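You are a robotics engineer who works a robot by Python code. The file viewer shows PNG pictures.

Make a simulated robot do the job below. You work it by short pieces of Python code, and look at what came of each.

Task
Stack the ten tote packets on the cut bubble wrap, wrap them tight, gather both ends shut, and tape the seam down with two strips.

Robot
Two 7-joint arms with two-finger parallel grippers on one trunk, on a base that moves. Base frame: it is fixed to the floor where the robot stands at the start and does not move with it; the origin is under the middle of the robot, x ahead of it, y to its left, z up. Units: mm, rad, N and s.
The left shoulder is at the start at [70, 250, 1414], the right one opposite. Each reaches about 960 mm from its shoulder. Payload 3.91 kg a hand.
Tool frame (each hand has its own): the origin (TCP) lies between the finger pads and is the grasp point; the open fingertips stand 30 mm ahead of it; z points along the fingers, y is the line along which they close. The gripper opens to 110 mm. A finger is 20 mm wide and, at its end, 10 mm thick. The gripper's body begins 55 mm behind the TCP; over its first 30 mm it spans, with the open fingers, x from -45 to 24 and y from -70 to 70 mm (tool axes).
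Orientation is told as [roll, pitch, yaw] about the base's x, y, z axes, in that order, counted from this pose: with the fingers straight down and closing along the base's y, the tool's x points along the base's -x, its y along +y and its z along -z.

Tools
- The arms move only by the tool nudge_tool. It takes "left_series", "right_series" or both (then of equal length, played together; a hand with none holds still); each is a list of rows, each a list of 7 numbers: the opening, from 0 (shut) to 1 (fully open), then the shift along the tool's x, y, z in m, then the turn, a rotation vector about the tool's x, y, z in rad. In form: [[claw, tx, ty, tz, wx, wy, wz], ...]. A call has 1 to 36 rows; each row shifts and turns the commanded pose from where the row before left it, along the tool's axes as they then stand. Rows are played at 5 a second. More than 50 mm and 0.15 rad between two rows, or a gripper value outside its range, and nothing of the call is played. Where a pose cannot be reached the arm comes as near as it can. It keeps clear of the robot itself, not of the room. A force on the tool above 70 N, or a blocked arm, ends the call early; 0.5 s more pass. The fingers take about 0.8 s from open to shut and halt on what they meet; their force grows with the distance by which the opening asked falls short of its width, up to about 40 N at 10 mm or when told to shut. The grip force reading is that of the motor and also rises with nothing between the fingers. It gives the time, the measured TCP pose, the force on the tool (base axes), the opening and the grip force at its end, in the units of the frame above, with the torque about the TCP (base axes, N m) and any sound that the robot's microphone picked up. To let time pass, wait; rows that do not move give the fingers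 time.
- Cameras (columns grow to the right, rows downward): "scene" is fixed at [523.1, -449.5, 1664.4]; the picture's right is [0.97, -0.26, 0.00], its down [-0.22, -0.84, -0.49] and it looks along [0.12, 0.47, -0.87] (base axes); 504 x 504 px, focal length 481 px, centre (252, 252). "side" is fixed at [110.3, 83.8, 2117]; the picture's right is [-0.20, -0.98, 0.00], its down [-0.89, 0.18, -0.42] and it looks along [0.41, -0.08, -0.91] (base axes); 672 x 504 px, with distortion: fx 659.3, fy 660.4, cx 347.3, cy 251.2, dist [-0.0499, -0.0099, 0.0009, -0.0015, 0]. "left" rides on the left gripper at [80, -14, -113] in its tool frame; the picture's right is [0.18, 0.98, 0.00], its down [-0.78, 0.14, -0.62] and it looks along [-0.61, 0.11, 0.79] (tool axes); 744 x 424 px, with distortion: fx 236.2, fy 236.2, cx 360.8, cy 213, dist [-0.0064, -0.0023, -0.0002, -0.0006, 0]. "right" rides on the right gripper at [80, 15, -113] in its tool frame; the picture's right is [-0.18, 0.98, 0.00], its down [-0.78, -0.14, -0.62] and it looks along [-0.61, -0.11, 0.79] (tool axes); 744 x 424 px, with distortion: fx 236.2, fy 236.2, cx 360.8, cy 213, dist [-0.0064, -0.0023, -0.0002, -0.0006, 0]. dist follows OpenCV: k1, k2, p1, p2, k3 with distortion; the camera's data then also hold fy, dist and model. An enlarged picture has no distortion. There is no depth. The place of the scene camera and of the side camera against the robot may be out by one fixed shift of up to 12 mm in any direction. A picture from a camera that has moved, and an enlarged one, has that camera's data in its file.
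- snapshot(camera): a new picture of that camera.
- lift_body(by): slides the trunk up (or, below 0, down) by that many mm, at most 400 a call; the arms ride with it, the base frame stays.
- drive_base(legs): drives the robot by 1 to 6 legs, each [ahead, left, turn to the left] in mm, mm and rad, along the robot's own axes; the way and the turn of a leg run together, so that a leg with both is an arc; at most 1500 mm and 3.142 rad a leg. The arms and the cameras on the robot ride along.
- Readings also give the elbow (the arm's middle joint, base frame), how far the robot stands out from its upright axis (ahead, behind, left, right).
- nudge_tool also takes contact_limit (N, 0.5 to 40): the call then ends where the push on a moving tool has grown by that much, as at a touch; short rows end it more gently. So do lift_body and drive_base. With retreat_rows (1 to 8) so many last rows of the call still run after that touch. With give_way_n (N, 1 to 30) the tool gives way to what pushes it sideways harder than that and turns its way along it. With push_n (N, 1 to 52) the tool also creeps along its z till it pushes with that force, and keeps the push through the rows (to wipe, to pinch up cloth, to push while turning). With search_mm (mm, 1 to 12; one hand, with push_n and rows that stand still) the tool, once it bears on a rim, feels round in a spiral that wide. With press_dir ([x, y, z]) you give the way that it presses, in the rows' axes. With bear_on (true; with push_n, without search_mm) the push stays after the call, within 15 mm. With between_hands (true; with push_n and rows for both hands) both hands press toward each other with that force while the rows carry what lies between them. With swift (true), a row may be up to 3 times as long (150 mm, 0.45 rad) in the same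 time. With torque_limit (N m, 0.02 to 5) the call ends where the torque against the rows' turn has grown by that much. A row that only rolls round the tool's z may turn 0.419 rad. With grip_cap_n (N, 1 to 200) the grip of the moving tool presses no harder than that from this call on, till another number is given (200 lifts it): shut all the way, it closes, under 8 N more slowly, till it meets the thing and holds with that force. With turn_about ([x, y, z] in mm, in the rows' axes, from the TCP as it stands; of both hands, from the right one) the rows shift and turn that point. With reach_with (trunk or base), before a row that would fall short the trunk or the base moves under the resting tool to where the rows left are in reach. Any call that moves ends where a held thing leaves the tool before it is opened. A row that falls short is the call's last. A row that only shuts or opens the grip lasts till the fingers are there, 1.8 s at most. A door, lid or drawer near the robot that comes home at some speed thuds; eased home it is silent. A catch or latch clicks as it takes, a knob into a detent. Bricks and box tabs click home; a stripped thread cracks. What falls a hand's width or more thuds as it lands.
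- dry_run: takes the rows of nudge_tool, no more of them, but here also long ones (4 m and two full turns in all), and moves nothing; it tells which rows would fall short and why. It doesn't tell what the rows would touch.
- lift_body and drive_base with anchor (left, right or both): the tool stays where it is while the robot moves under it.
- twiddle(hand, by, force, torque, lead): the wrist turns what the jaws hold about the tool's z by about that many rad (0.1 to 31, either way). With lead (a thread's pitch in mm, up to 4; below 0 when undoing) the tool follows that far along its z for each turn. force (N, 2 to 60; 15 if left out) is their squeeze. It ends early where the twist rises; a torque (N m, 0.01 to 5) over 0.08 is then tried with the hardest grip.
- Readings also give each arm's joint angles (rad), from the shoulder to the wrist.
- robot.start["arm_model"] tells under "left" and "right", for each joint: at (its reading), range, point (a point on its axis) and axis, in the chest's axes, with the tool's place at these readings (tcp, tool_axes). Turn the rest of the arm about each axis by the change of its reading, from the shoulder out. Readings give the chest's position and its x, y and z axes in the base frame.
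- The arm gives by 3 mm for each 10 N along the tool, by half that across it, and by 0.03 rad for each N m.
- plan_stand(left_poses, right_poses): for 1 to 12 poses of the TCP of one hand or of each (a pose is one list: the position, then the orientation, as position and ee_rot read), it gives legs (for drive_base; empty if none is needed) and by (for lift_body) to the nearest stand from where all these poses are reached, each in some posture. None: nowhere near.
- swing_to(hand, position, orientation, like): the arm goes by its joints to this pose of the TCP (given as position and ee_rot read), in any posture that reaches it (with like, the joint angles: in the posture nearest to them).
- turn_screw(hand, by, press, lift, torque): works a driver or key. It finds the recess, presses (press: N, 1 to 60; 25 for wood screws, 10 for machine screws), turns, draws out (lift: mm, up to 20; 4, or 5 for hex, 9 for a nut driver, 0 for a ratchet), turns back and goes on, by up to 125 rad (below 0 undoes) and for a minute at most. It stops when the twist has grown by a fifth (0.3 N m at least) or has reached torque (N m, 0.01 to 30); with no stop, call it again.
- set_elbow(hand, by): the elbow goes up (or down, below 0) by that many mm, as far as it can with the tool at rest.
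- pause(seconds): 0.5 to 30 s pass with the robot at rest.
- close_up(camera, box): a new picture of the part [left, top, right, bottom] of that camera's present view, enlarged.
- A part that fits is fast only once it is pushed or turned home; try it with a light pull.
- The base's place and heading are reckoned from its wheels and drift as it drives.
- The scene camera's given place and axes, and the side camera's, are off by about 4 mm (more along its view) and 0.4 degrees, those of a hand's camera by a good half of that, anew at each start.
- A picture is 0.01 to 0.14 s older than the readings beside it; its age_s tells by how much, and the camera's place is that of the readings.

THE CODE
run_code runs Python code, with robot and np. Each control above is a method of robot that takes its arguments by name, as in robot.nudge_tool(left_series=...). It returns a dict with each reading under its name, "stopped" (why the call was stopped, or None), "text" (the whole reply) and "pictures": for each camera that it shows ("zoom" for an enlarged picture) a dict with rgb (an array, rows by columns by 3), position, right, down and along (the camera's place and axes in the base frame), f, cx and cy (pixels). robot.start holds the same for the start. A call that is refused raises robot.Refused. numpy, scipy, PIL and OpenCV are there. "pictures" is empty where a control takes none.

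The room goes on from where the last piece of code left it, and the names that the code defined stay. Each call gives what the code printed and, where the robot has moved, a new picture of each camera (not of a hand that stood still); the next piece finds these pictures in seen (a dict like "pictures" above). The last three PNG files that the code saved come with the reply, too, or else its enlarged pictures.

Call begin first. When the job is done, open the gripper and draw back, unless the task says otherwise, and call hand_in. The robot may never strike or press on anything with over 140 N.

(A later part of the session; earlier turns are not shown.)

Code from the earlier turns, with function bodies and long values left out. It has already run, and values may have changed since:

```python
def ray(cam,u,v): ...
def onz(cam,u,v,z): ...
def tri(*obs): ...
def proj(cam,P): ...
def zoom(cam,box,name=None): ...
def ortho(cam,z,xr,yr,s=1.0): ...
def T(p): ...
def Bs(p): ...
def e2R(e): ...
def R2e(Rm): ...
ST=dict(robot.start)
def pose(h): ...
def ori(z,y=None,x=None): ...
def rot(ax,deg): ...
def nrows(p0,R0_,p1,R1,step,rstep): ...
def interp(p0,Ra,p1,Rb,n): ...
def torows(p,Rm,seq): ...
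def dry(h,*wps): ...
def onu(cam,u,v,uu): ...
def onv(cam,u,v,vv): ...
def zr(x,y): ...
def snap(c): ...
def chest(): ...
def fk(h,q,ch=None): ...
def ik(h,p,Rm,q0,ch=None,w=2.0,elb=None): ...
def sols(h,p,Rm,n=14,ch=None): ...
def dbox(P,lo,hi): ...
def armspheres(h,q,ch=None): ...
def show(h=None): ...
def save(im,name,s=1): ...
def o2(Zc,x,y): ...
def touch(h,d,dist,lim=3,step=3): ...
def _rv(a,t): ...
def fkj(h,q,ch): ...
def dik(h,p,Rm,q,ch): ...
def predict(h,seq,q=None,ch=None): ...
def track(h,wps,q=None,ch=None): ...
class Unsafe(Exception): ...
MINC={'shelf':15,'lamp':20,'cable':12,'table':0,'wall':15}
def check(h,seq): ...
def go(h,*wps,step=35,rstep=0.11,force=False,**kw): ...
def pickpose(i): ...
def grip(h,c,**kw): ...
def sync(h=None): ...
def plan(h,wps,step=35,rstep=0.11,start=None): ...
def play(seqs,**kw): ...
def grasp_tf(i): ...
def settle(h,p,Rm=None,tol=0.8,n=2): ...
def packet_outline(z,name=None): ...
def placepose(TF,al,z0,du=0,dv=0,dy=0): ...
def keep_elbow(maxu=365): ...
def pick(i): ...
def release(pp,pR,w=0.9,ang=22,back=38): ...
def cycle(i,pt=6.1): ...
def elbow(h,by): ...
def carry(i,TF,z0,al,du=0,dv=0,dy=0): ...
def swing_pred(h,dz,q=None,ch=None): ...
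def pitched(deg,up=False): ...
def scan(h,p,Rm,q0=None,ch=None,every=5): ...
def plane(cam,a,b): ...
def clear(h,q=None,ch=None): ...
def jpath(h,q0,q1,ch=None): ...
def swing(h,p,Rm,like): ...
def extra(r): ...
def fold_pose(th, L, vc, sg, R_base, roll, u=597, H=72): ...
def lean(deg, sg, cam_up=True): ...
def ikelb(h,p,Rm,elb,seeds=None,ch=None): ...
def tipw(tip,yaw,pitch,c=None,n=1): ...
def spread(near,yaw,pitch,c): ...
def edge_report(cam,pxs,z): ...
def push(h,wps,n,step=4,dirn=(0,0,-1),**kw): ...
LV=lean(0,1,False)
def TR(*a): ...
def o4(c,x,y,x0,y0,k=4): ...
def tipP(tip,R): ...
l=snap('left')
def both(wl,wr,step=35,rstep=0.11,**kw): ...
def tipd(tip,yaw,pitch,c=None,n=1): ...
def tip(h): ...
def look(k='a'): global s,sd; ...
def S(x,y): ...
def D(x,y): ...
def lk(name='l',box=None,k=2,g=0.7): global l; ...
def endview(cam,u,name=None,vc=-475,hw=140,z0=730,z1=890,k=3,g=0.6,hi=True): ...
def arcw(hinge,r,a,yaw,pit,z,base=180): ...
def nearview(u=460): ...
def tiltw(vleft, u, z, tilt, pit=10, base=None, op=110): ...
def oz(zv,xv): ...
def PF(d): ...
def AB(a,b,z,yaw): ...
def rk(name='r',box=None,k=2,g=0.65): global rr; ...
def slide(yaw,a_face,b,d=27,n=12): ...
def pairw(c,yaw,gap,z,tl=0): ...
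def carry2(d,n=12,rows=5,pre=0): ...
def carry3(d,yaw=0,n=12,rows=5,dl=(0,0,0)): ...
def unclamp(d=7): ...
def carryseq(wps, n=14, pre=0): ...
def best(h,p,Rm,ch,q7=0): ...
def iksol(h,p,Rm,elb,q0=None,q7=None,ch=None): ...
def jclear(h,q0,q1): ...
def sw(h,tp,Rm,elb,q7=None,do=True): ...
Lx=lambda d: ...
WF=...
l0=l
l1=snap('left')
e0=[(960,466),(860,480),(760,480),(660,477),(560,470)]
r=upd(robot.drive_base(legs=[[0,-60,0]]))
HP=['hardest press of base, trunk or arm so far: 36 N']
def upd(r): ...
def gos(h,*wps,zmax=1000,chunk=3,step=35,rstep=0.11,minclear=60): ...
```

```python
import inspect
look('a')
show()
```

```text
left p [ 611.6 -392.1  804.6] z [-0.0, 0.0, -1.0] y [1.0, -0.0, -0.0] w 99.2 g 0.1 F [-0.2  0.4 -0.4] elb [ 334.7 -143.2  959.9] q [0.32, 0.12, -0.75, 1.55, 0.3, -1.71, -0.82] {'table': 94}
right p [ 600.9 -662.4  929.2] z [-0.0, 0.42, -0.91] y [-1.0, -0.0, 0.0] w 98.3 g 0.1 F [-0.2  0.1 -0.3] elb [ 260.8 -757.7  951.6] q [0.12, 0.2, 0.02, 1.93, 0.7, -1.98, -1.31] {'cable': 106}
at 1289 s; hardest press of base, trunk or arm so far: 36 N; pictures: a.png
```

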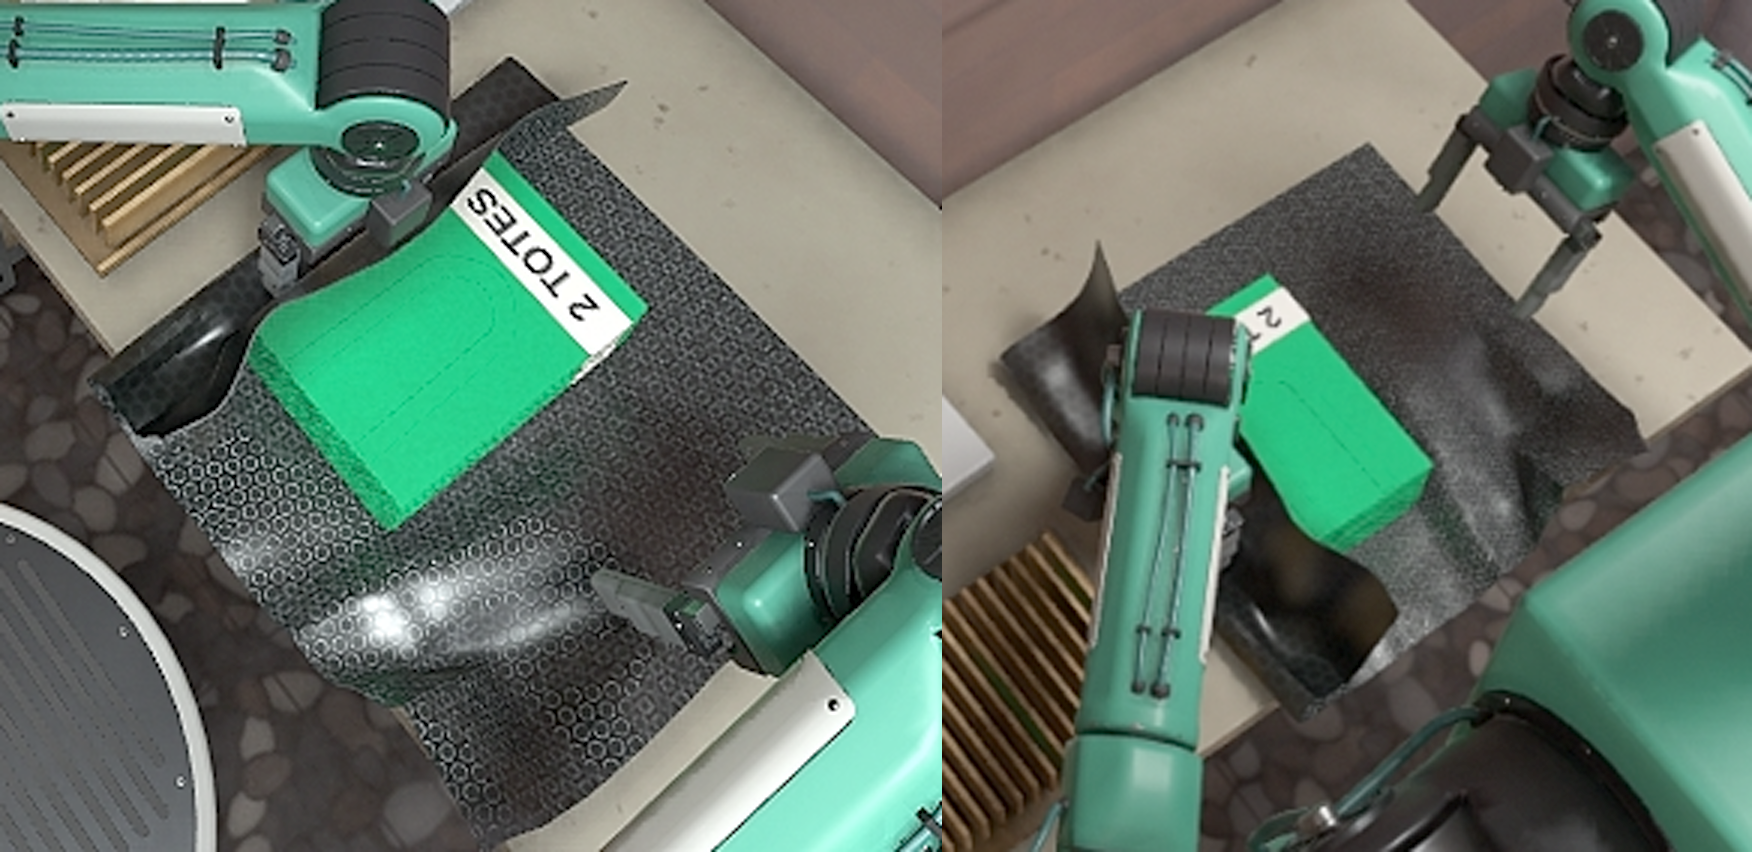

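```python
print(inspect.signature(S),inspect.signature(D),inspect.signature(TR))
print(TR(S(90,383),D(1305,721)))
print(TR(S(513,57),D(1000,355)))
print(TR(S(627,80),D(1098,240)))
print(TR(S(213,412),D(1398,612)))
print(TR(S(140,436),D(1345,690)))
lk();rk()
```

```text
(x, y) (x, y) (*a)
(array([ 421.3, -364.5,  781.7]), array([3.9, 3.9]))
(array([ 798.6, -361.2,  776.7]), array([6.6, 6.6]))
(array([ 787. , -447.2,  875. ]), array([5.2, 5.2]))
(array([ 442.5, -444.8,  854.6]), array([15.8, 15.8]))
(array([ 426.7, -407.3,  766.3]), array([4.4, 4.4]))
at 1289 s; hardest press of base, trunk or arm so far: 36 N; pictures: l.png, r.png
```

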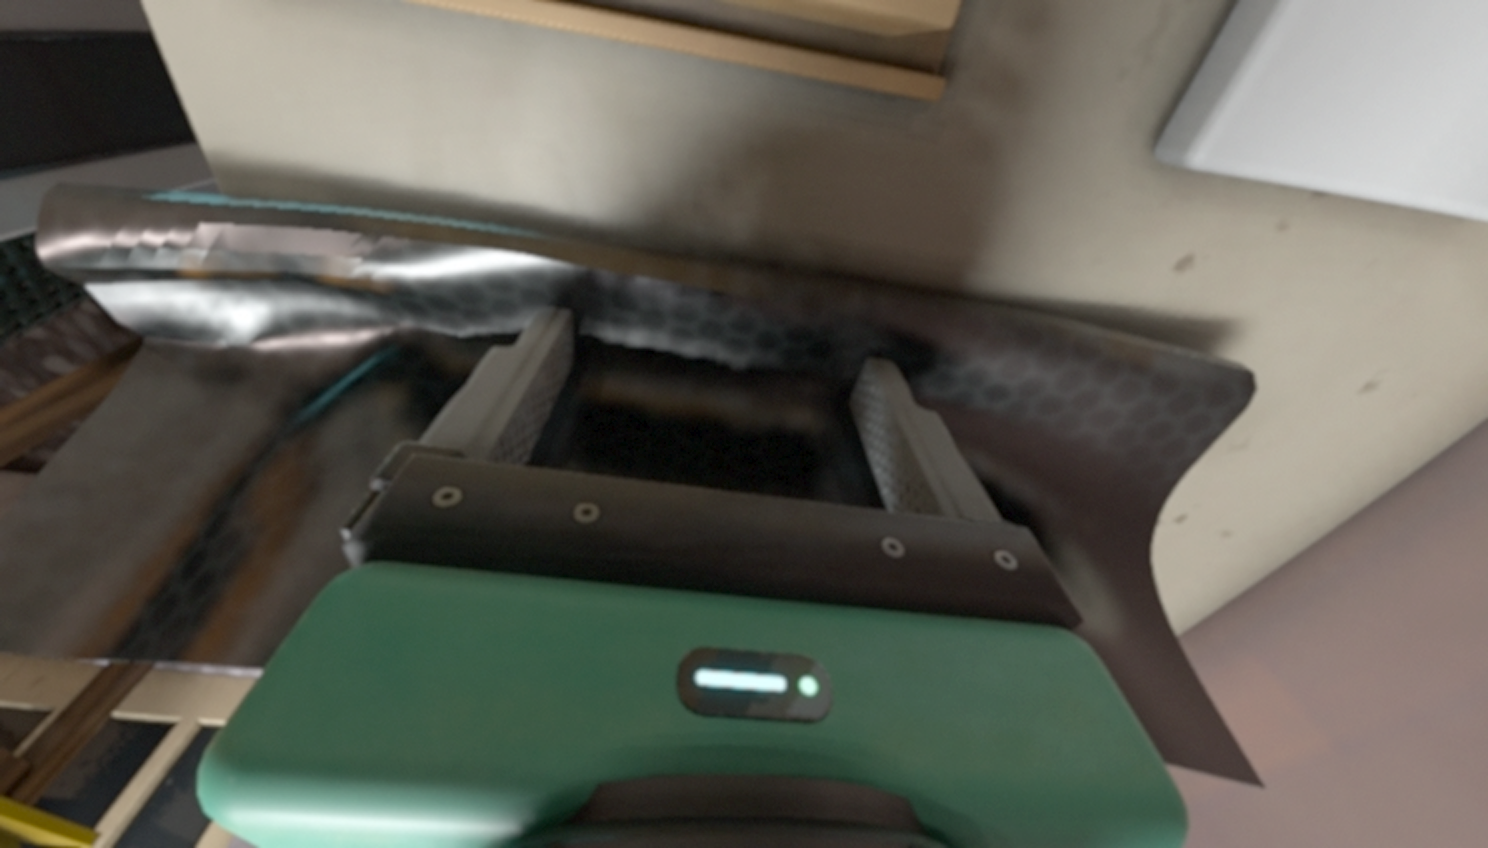

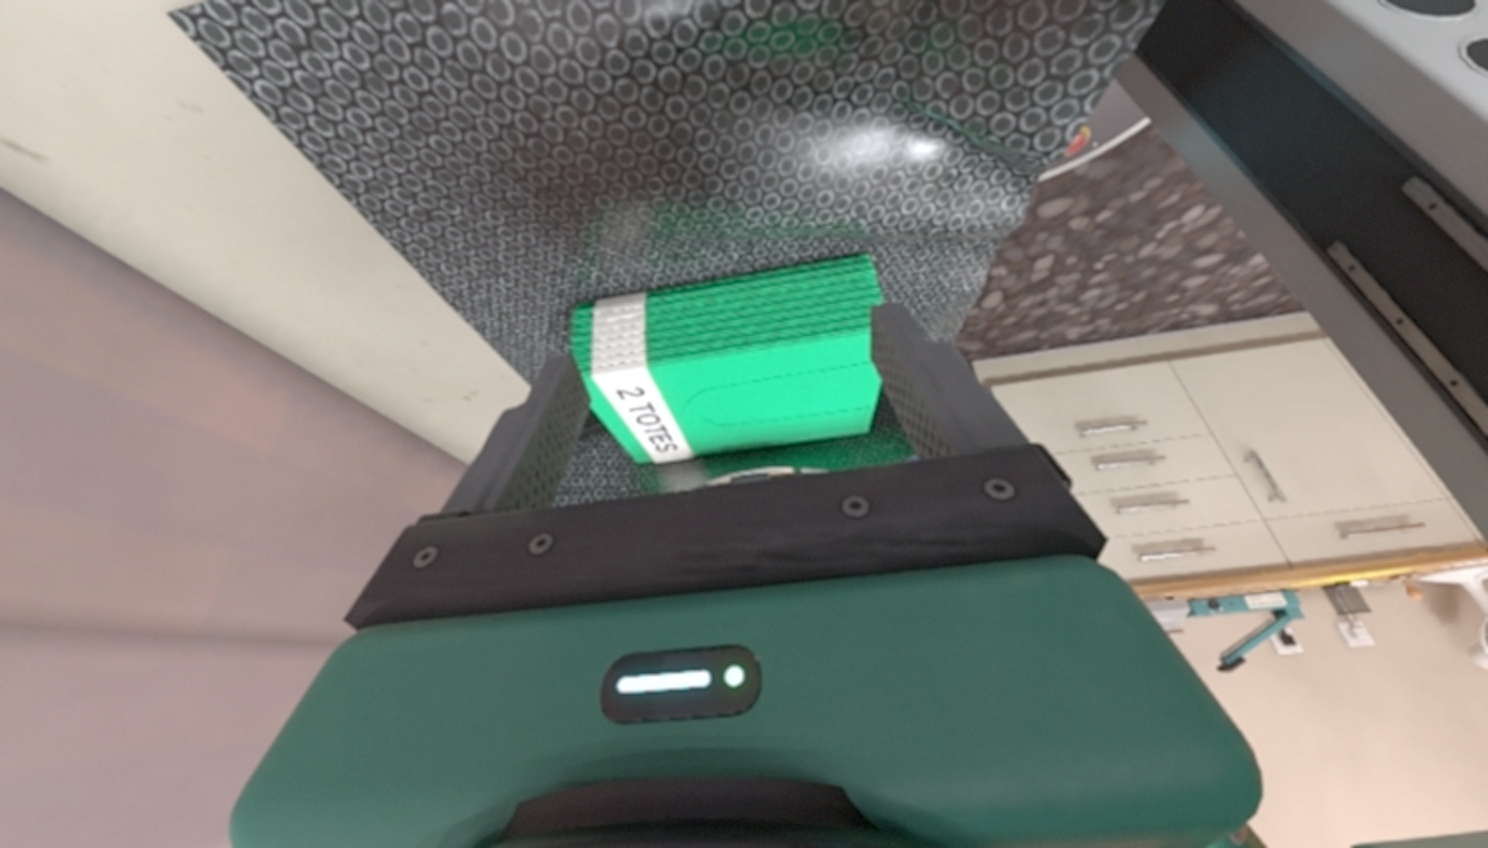

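```python
w=[(tipP([611,-390,790],LV),LV),(tipP([611,-365,797],LV),LV),(tipP([611,-335,795],LV),LV),(tipP([611,-332,768],LV),LV)]
track('left',w)
go('left',*w[:3],step=12);show('left');lk();look('a')
```

```text
[ 611. -390.  820.] err 0.3 [0.33, 0.13, -0.74, 1.59, 0.32, -1.74, -0.82] elb [ 338.5 -142.6  964.7] wr [ 610.7 -389.8 1010. ] {'table': 108}
   [ 611. -365.  827.] err 0.0 [0.32, 0.17, -0.71, 1.64, 0.34, -1.76, -0.84] elb [ 334.2 -123.9  965.4] wr [ 611.  -364.9 1017. ] {'table': 116}
   [ 611. -335.  825.] err 0.0 [0.3, 0.23, -0.69, 1.67, 0.37, -1.75, -0.86] elb [ 326.8 -102.   966.7] wr [ 611.  -334.9 1015. ] {'table': 114}
   [ 611. -332.  798.] err 0.0 [0.29, 0.23, -0.69, 1.61, 0.36, -1.68, -0.88] elb [ 321.5 -101.7  964.9] wr [ 611.  -331.9  988. ] {'table': 87}
left p [ 611.6 -334.7  824.6] z [0.0, -0.0, -1.0] y [1.0, -0.0, 0.0] w 99.2 g 0.0 F [-0.2  0.4  0.4] elb [ 324.2 -104.3  963.1] q [0.3, 0.22, -0.68, 1.67, 0.36, -1.75, -0.87] {'table': 114}
at 1291 s; hardest press of base, trunk or arm so far: 36 N; pictures: scene, left, side, l.png, a.png
```

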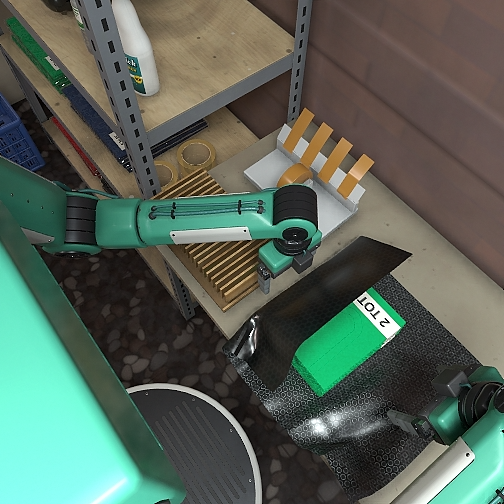

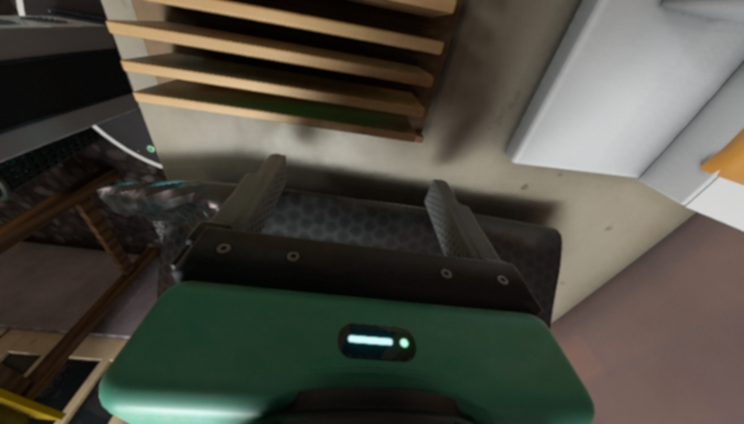

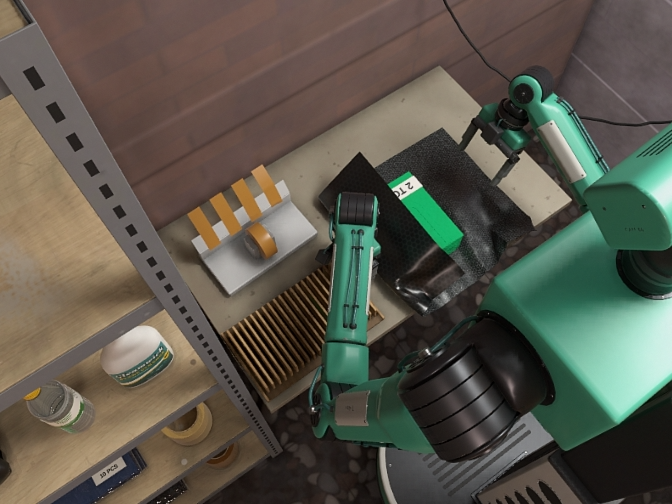

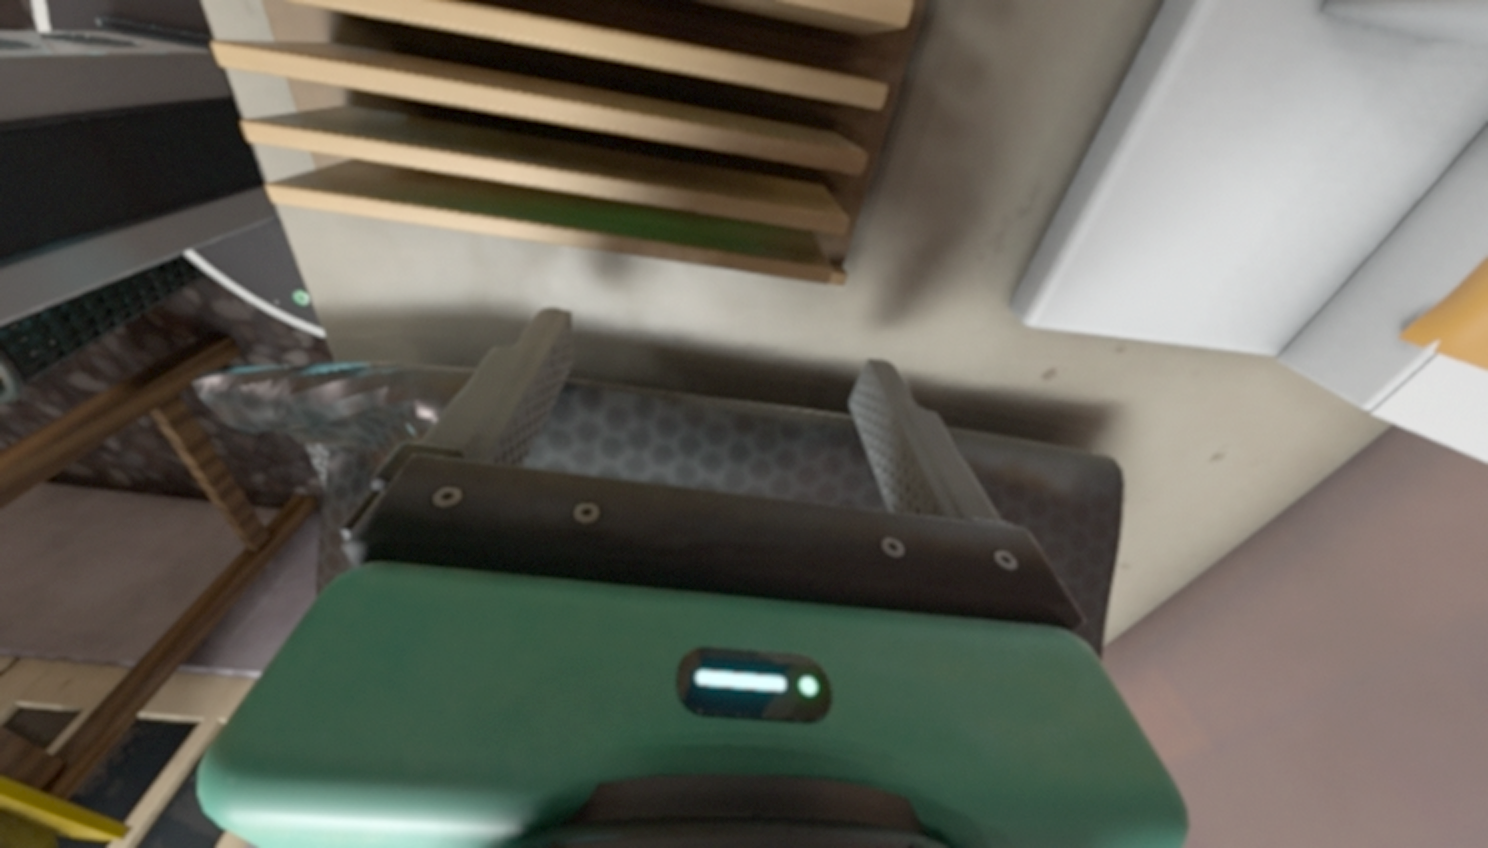

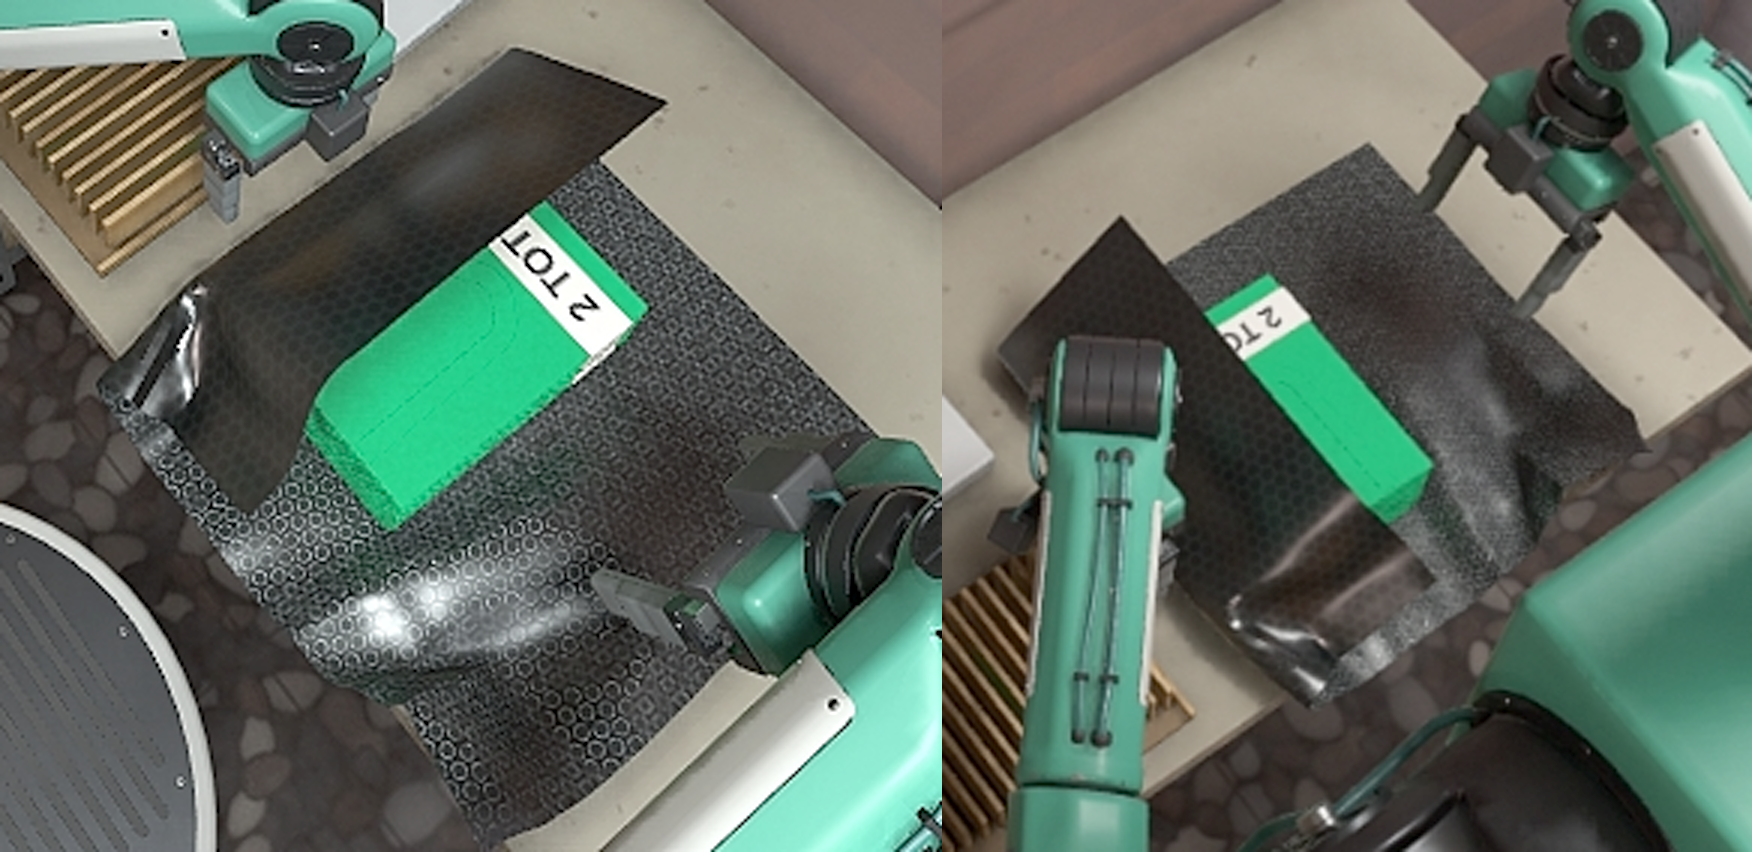

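```python
go('left',(tipP([611,-334,772],LV),LV),step=12)
go('left',(tipP([611,-368,772],LV),LV),step=7);show('left');look('a')
go('left',(tipP([611,-390,774],LV),LV),step=6);show('left');look('b');lk()
```

```text
left p [ 610.3 -370.1  801.5] z [0.0, 0.0, -1.0] y [1.0, 0.0, 0.0] w 99.2 g 0.1 F [0.6 0.7 0.6] elb [ 327.5 -127.   963.9] q [0.3, 0.16, -0.73, 1.58, 0.32, -1.7, -0.84] {'table': 92}
left p [ 610.  -390.8  803.8] z [-0.0, 0.0, -1.0] y [1.0, -0.0, -0.0] w 99.2 g 0.0 F [ 0.1  0.1 -0.2] elb [ 332.8 -143.4  962.5] q [0.32, 0.12, -0.74, 1.56, 0.3, -1.71, -0.82] {'table': 95}
at 1299 s; hardest press of base, trunk or arm so far: 36 N; pictures: scene, left, side, a.png, b.png, l.png
```

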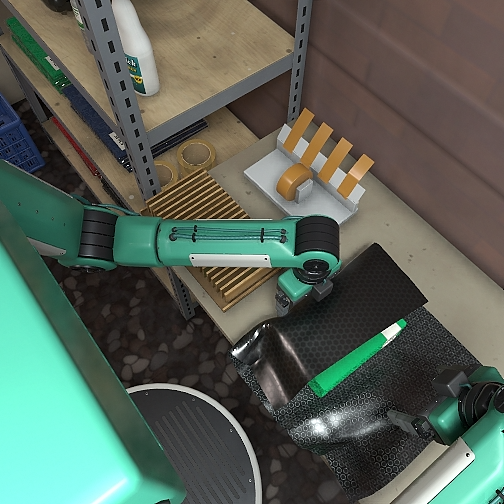

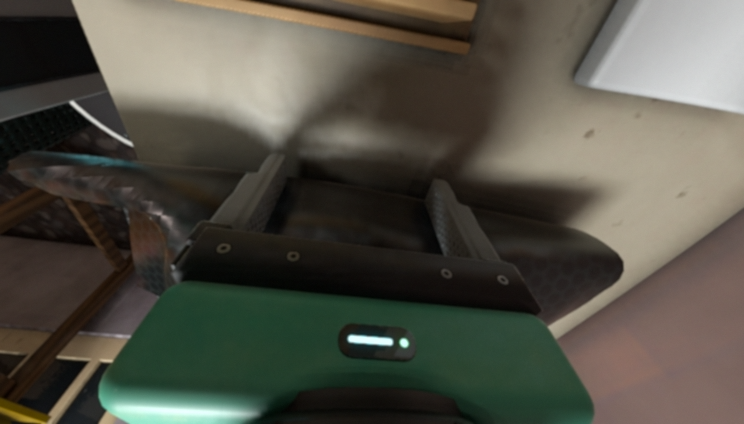

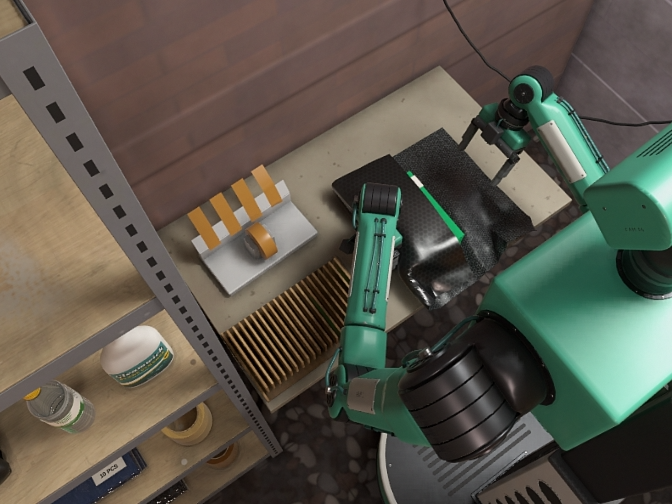

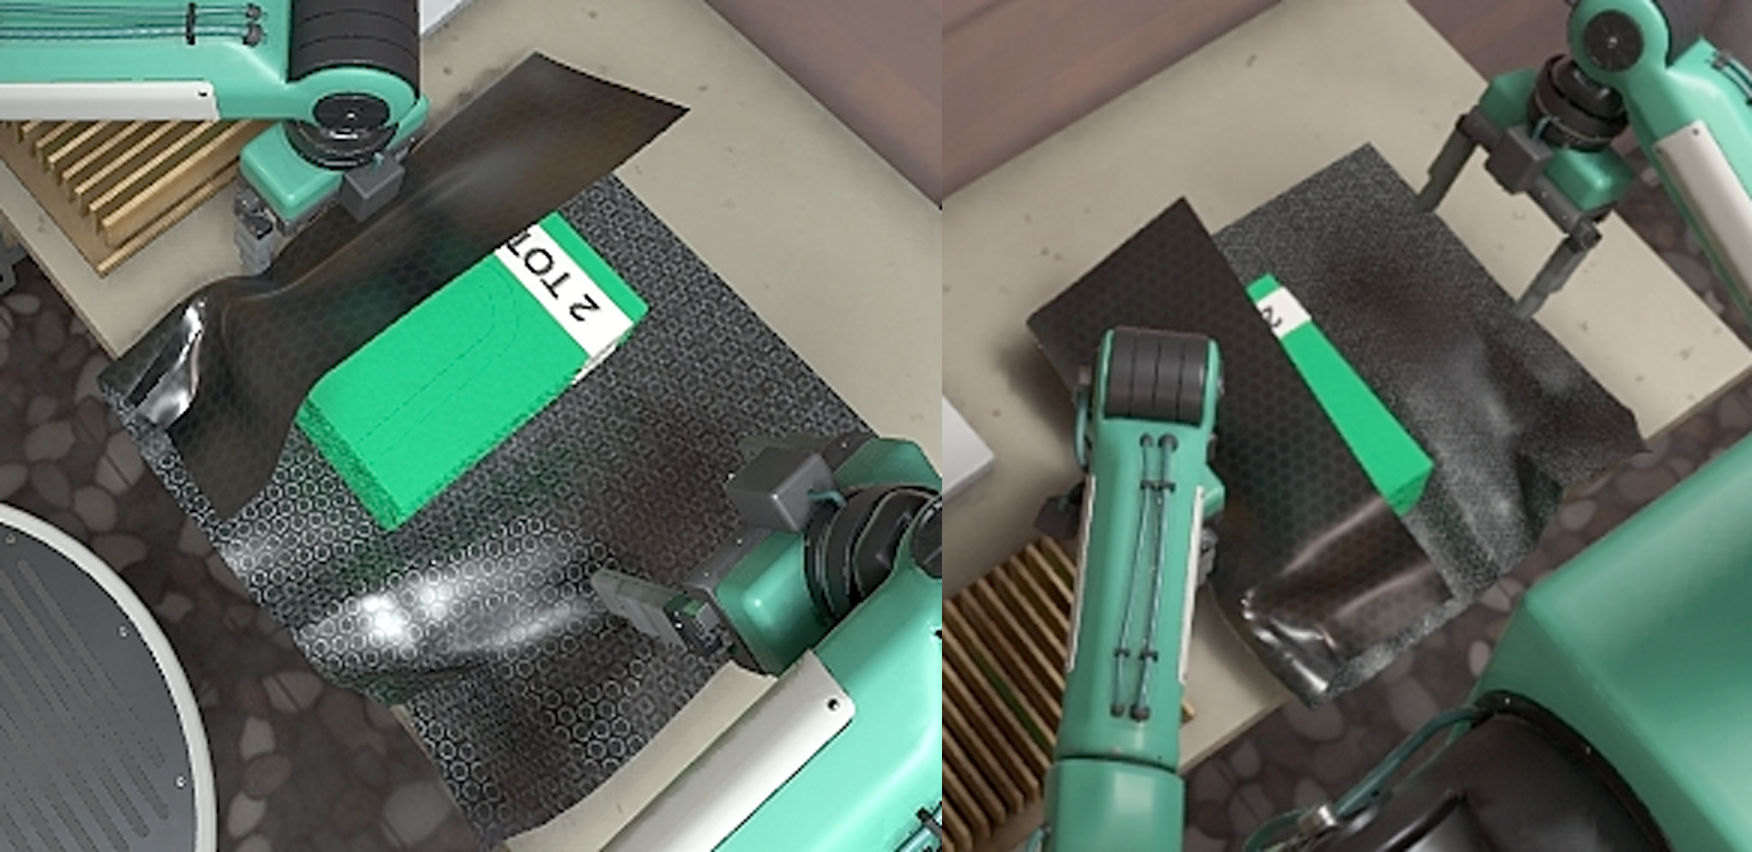

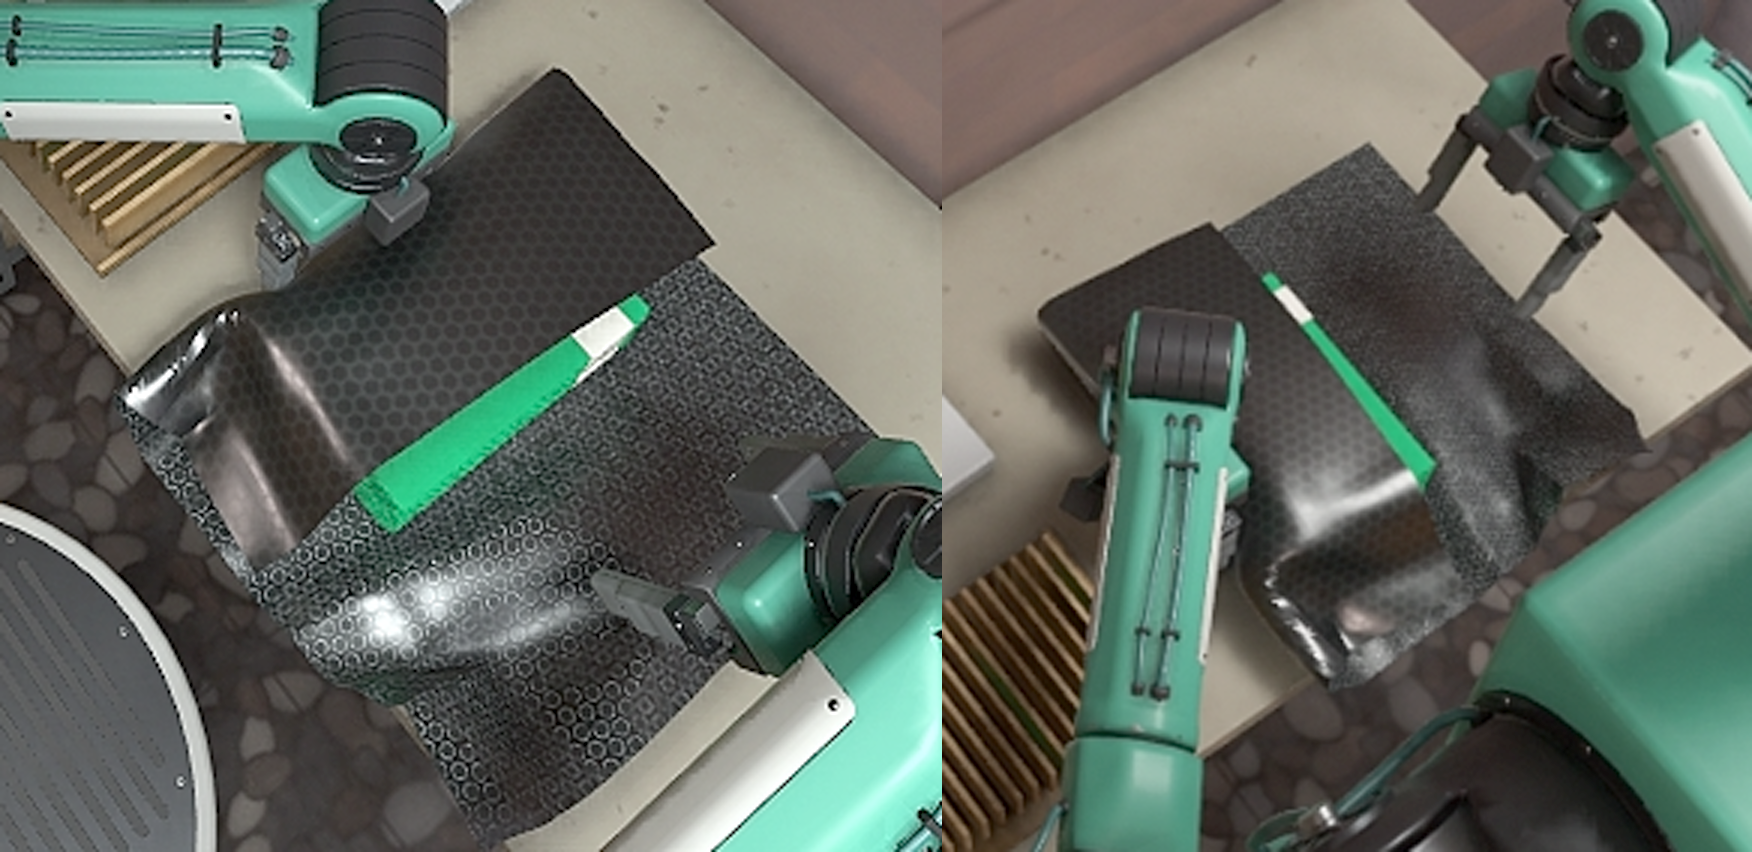

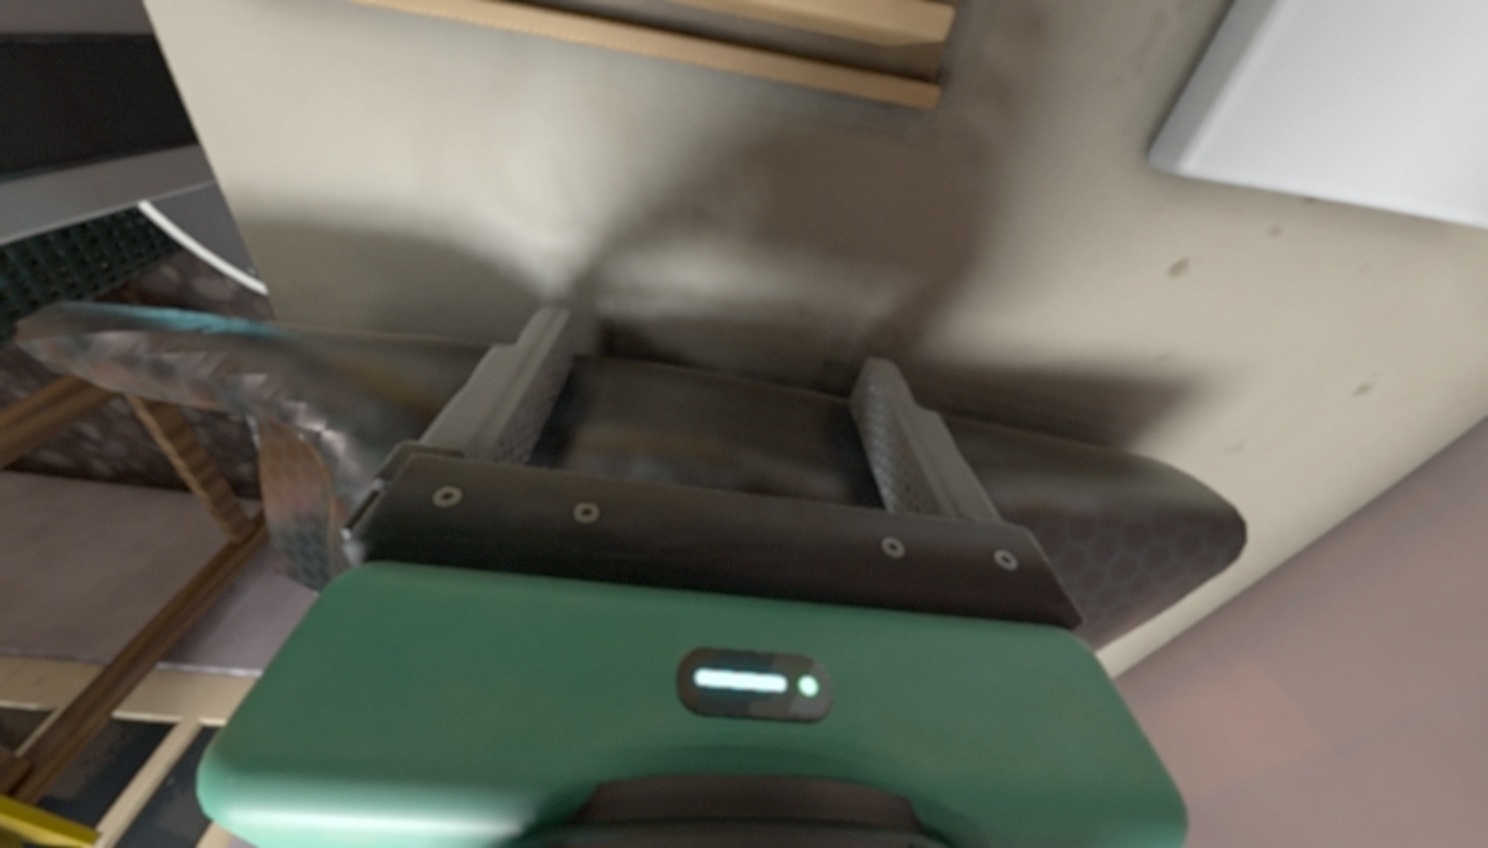

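```python
r=touch('left',(0,-1,0),4,lim=1.5,step=1.5);show('left')
look('a');rk()
print(TR(S(393,531),D(1422,512)))
W=[tipd([420,-665,800],40,0),tipd([410,-680,742],40,0),tipd([434,-660,742],40,0),tipd([437,-658,778],40,0),tipd([458,-650,779],40,0),tipd([475,-640,788],40,20),tipd([500,-622,797],52,30),tipd([555,-608,804],66,35),tipd([606,-602,802],90,35),tipd([606,-568,798],90,35),tipd([607,-530,860],90,35)]
for ch in [chest()]:
    try:
        print(best('right',W[0][0],W[0][1],ch,None))
    except Exception as e: print(e)
print(MINC)
track('right',W)
```

```text
left p [ 611.1 -393.9  804.5] z [0.0, 0.0, -1.0] y [1.0, -0.0, 0.0] w 99.2 g 0.0 F [-0.   0.9  0.9] elb [ 331.5 -147.1  962.7] q [0.32, 0.11, -0.75, 1.55, 0.3, -1.71, -0.82] {'table': 94}
(array([ 509.9, -549.5,  754.9]), array([7.6, 7.6]))
Initial guess is outside of provided bounds
{'shelf': 35, 'lamp': 20, 'cable': 12, 'table': 0, 'wall': 15}
   [ 397.  -684.3  800. ] err 0.0 [-0.49, -0.28, 0.68, 1.64, 1.73, -1.49, -2.05] elb [  26.3 -579.2  987. ] wr [ 251.4 -806.4  800. ] {'cable': 96, 'table': 53}
   [ 387.  -699.3  742. ] err 0.0 [-0.43, -0.21, 0.71, 1.41, 1.76, -1.52, -2.19] elb [  44.7 -607.6  972. ] wr [ 241.4 -821.4  742. ] {'table': 54}
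   [ 411.  -679.3  742. ] err 0.0 [-0.4, -0.24, 0.68, 1.42, 1.72, -1.48, -2.18] elb [  56.4 -597.   969.7] wr [ 265.4 -801.4  742. ] {'table': 35}
   [ 414.  -677.3  778. ] err 0.0 [-0.44, -0.27, 0.67, 1.56, 1.71, -1.47, -2.09] elb [  43.3 -583.6  978.2] wr [ 268.4 -799.4  778. ] {'table': 33}
   [ 435.  -669.3  779. ] err 0.0 [-0.41, -0.28, 0.65, 1.56, 1.69, -1.44, -2.08] elb [  54.9 -581.1  974.2] wr [ 289.4 -791.4  779. ] {'table': 15}
   [ 453.4 -658.1  798.3] err 0.0 [-0.47, -0.31, 0.55, 1.84, 1.29, -1.25, -1.77] elb [  34.8 -566.5  986.9] wr [ 316.6 -772.9  863.2] {'table': 18}
   [ 484.  -642.5  812. ] err 0.0 [-0.4, -0.21, 0.43, 1.91, 1.05, -1.35, -1.57] elb [  57.6 -604.9  967.5] wr [ 382.7 -772.1  907. ] {'table': 46}
   [ 545.  -630.4  821.2] err 0.0 [-0.21, -0.07, 0.31, 1.81, 0.95, -1.5, -1.5] elb [ 130.4 -655.4  942. ] wr [ 481.7 -772.6  930.2] {'table': 26, 'cable': 118}
   [ 606.  -626.6  819.2] err 0.0 [0.07, 0.09, 0.17, 1.51, 1.03, -1.72, -1.65] elb [ 241.5 -716.8  940.7] wr [ 606.  -782.2  928.2] {'cable': 53, 'table': 31}
   [ 606.  -592.6  815.2] err 0.0 [0.06, 0.04, 0.13, 1.52, 0.99, -1.69, -1.64] elb [ 239.1 -698.4  939.2] wr [ 606.  -748.2  924.2] {'cable': 84, 'table': 27}
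   [ 607.  -554.6  877.2] err 0.0 [0.07, -0.01, 0.09, 1.69, 0.96, -1.75, -1.47] elb [ 241.  -676.4  939. ] wr [ 607.  -710.2  986.2] {'cable': 99, 'table': 47}
at 1301 s; hardest press of base, trunk or arm so far: 36 N; pictures: scene, left, side, a.png, r.png
```

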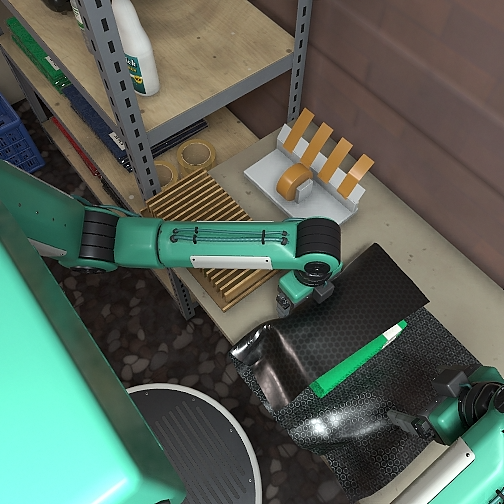

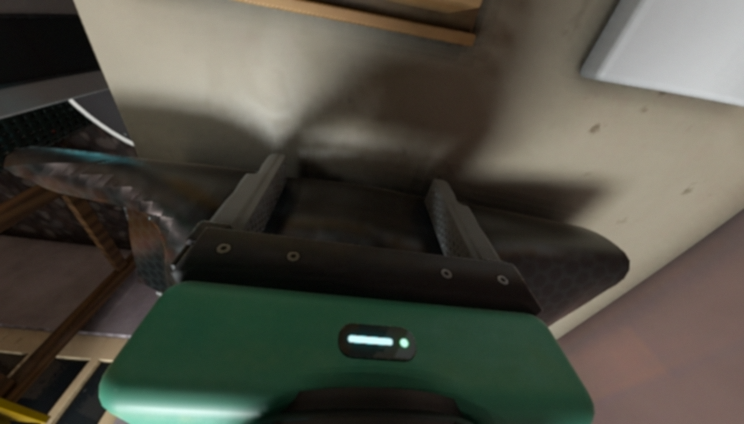

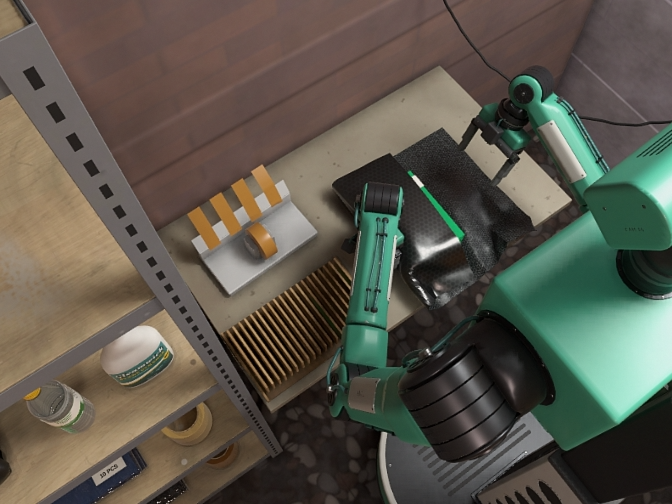

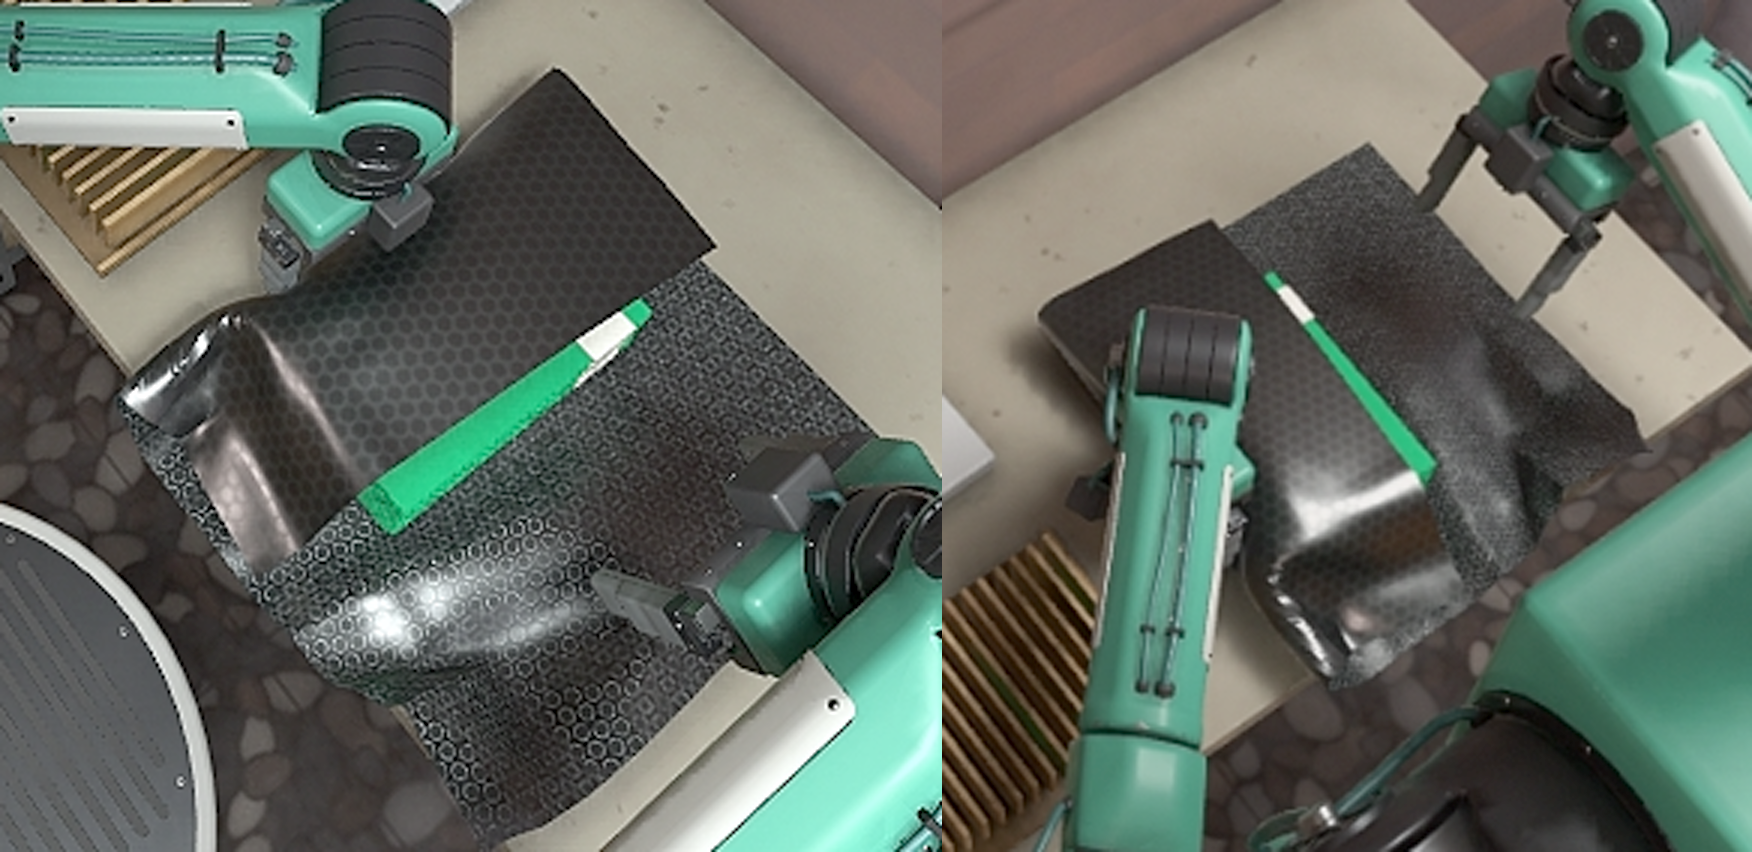

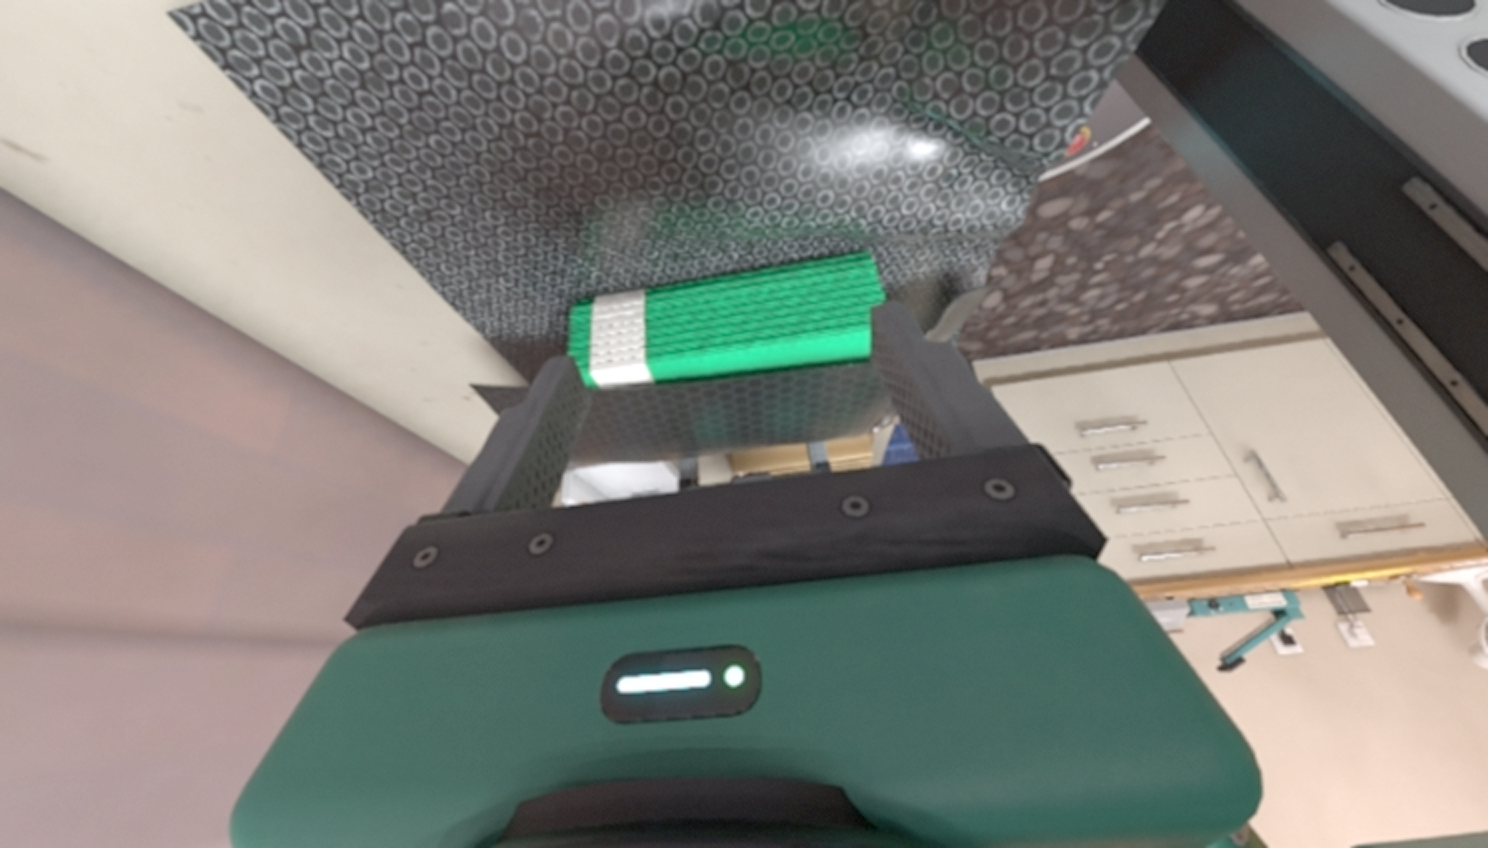

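```python
go('left',(tipP([611,-392,774],LV),LV),step=2)
W0=[tipd([540,-650,890],70,40,0),tipd([440,-670,870],45,15,0),tipd([400,-685,830],40,0,0)]
track('right',W0)
gos('right',*W0,chunk=4,step=30);show('right');look('a');rk()
```

```text
[ 532.1 -671.6  909.3] err 0.0 [-0.17, 0.01, 0.36, 2.04, 0.96, -1.76, -1.33] elb [ 144.2 -688.2  939.4] wr [ 482.4 -808.4 1031.4] {'cable': 98}
   [ 419.5 -690.5  877.8] err 0.0 [-0.5, -0.3, 0.68, 2.02, 1.41, -1.5, -1.68] elb [  22.5 -571.8  991.2] wr [ 289.7 -820.3  926.9] {'cable': 88, 'table': 103}
   [ 377.  -704.3  830. ] err 0.0 [-0.5, -0.31, 0.77, 1.74, 1.72, -1.58, -1.97] elb [  21.4 -568.2  992.8] wr [ 231.4 -826.4  830. ] {'table': 92}
right p [ 376.  -706.5  830.7] z [0.77, 0.64, 0.0] y [-0.64, 0.77, -0.0] w 0.0 g 31.2 F [-0.6  0.4  0. ] elb [ -24.4 -619.5 1005.9] q [-0.62, -0.17, 0.59, 1.74, 1.89, -1.4, -2.01] {'table': 95}
at 1307 s; hardest press of base, trunk or arm so far: 36 N; pictures: scene, right, side, a.png, r.png
```

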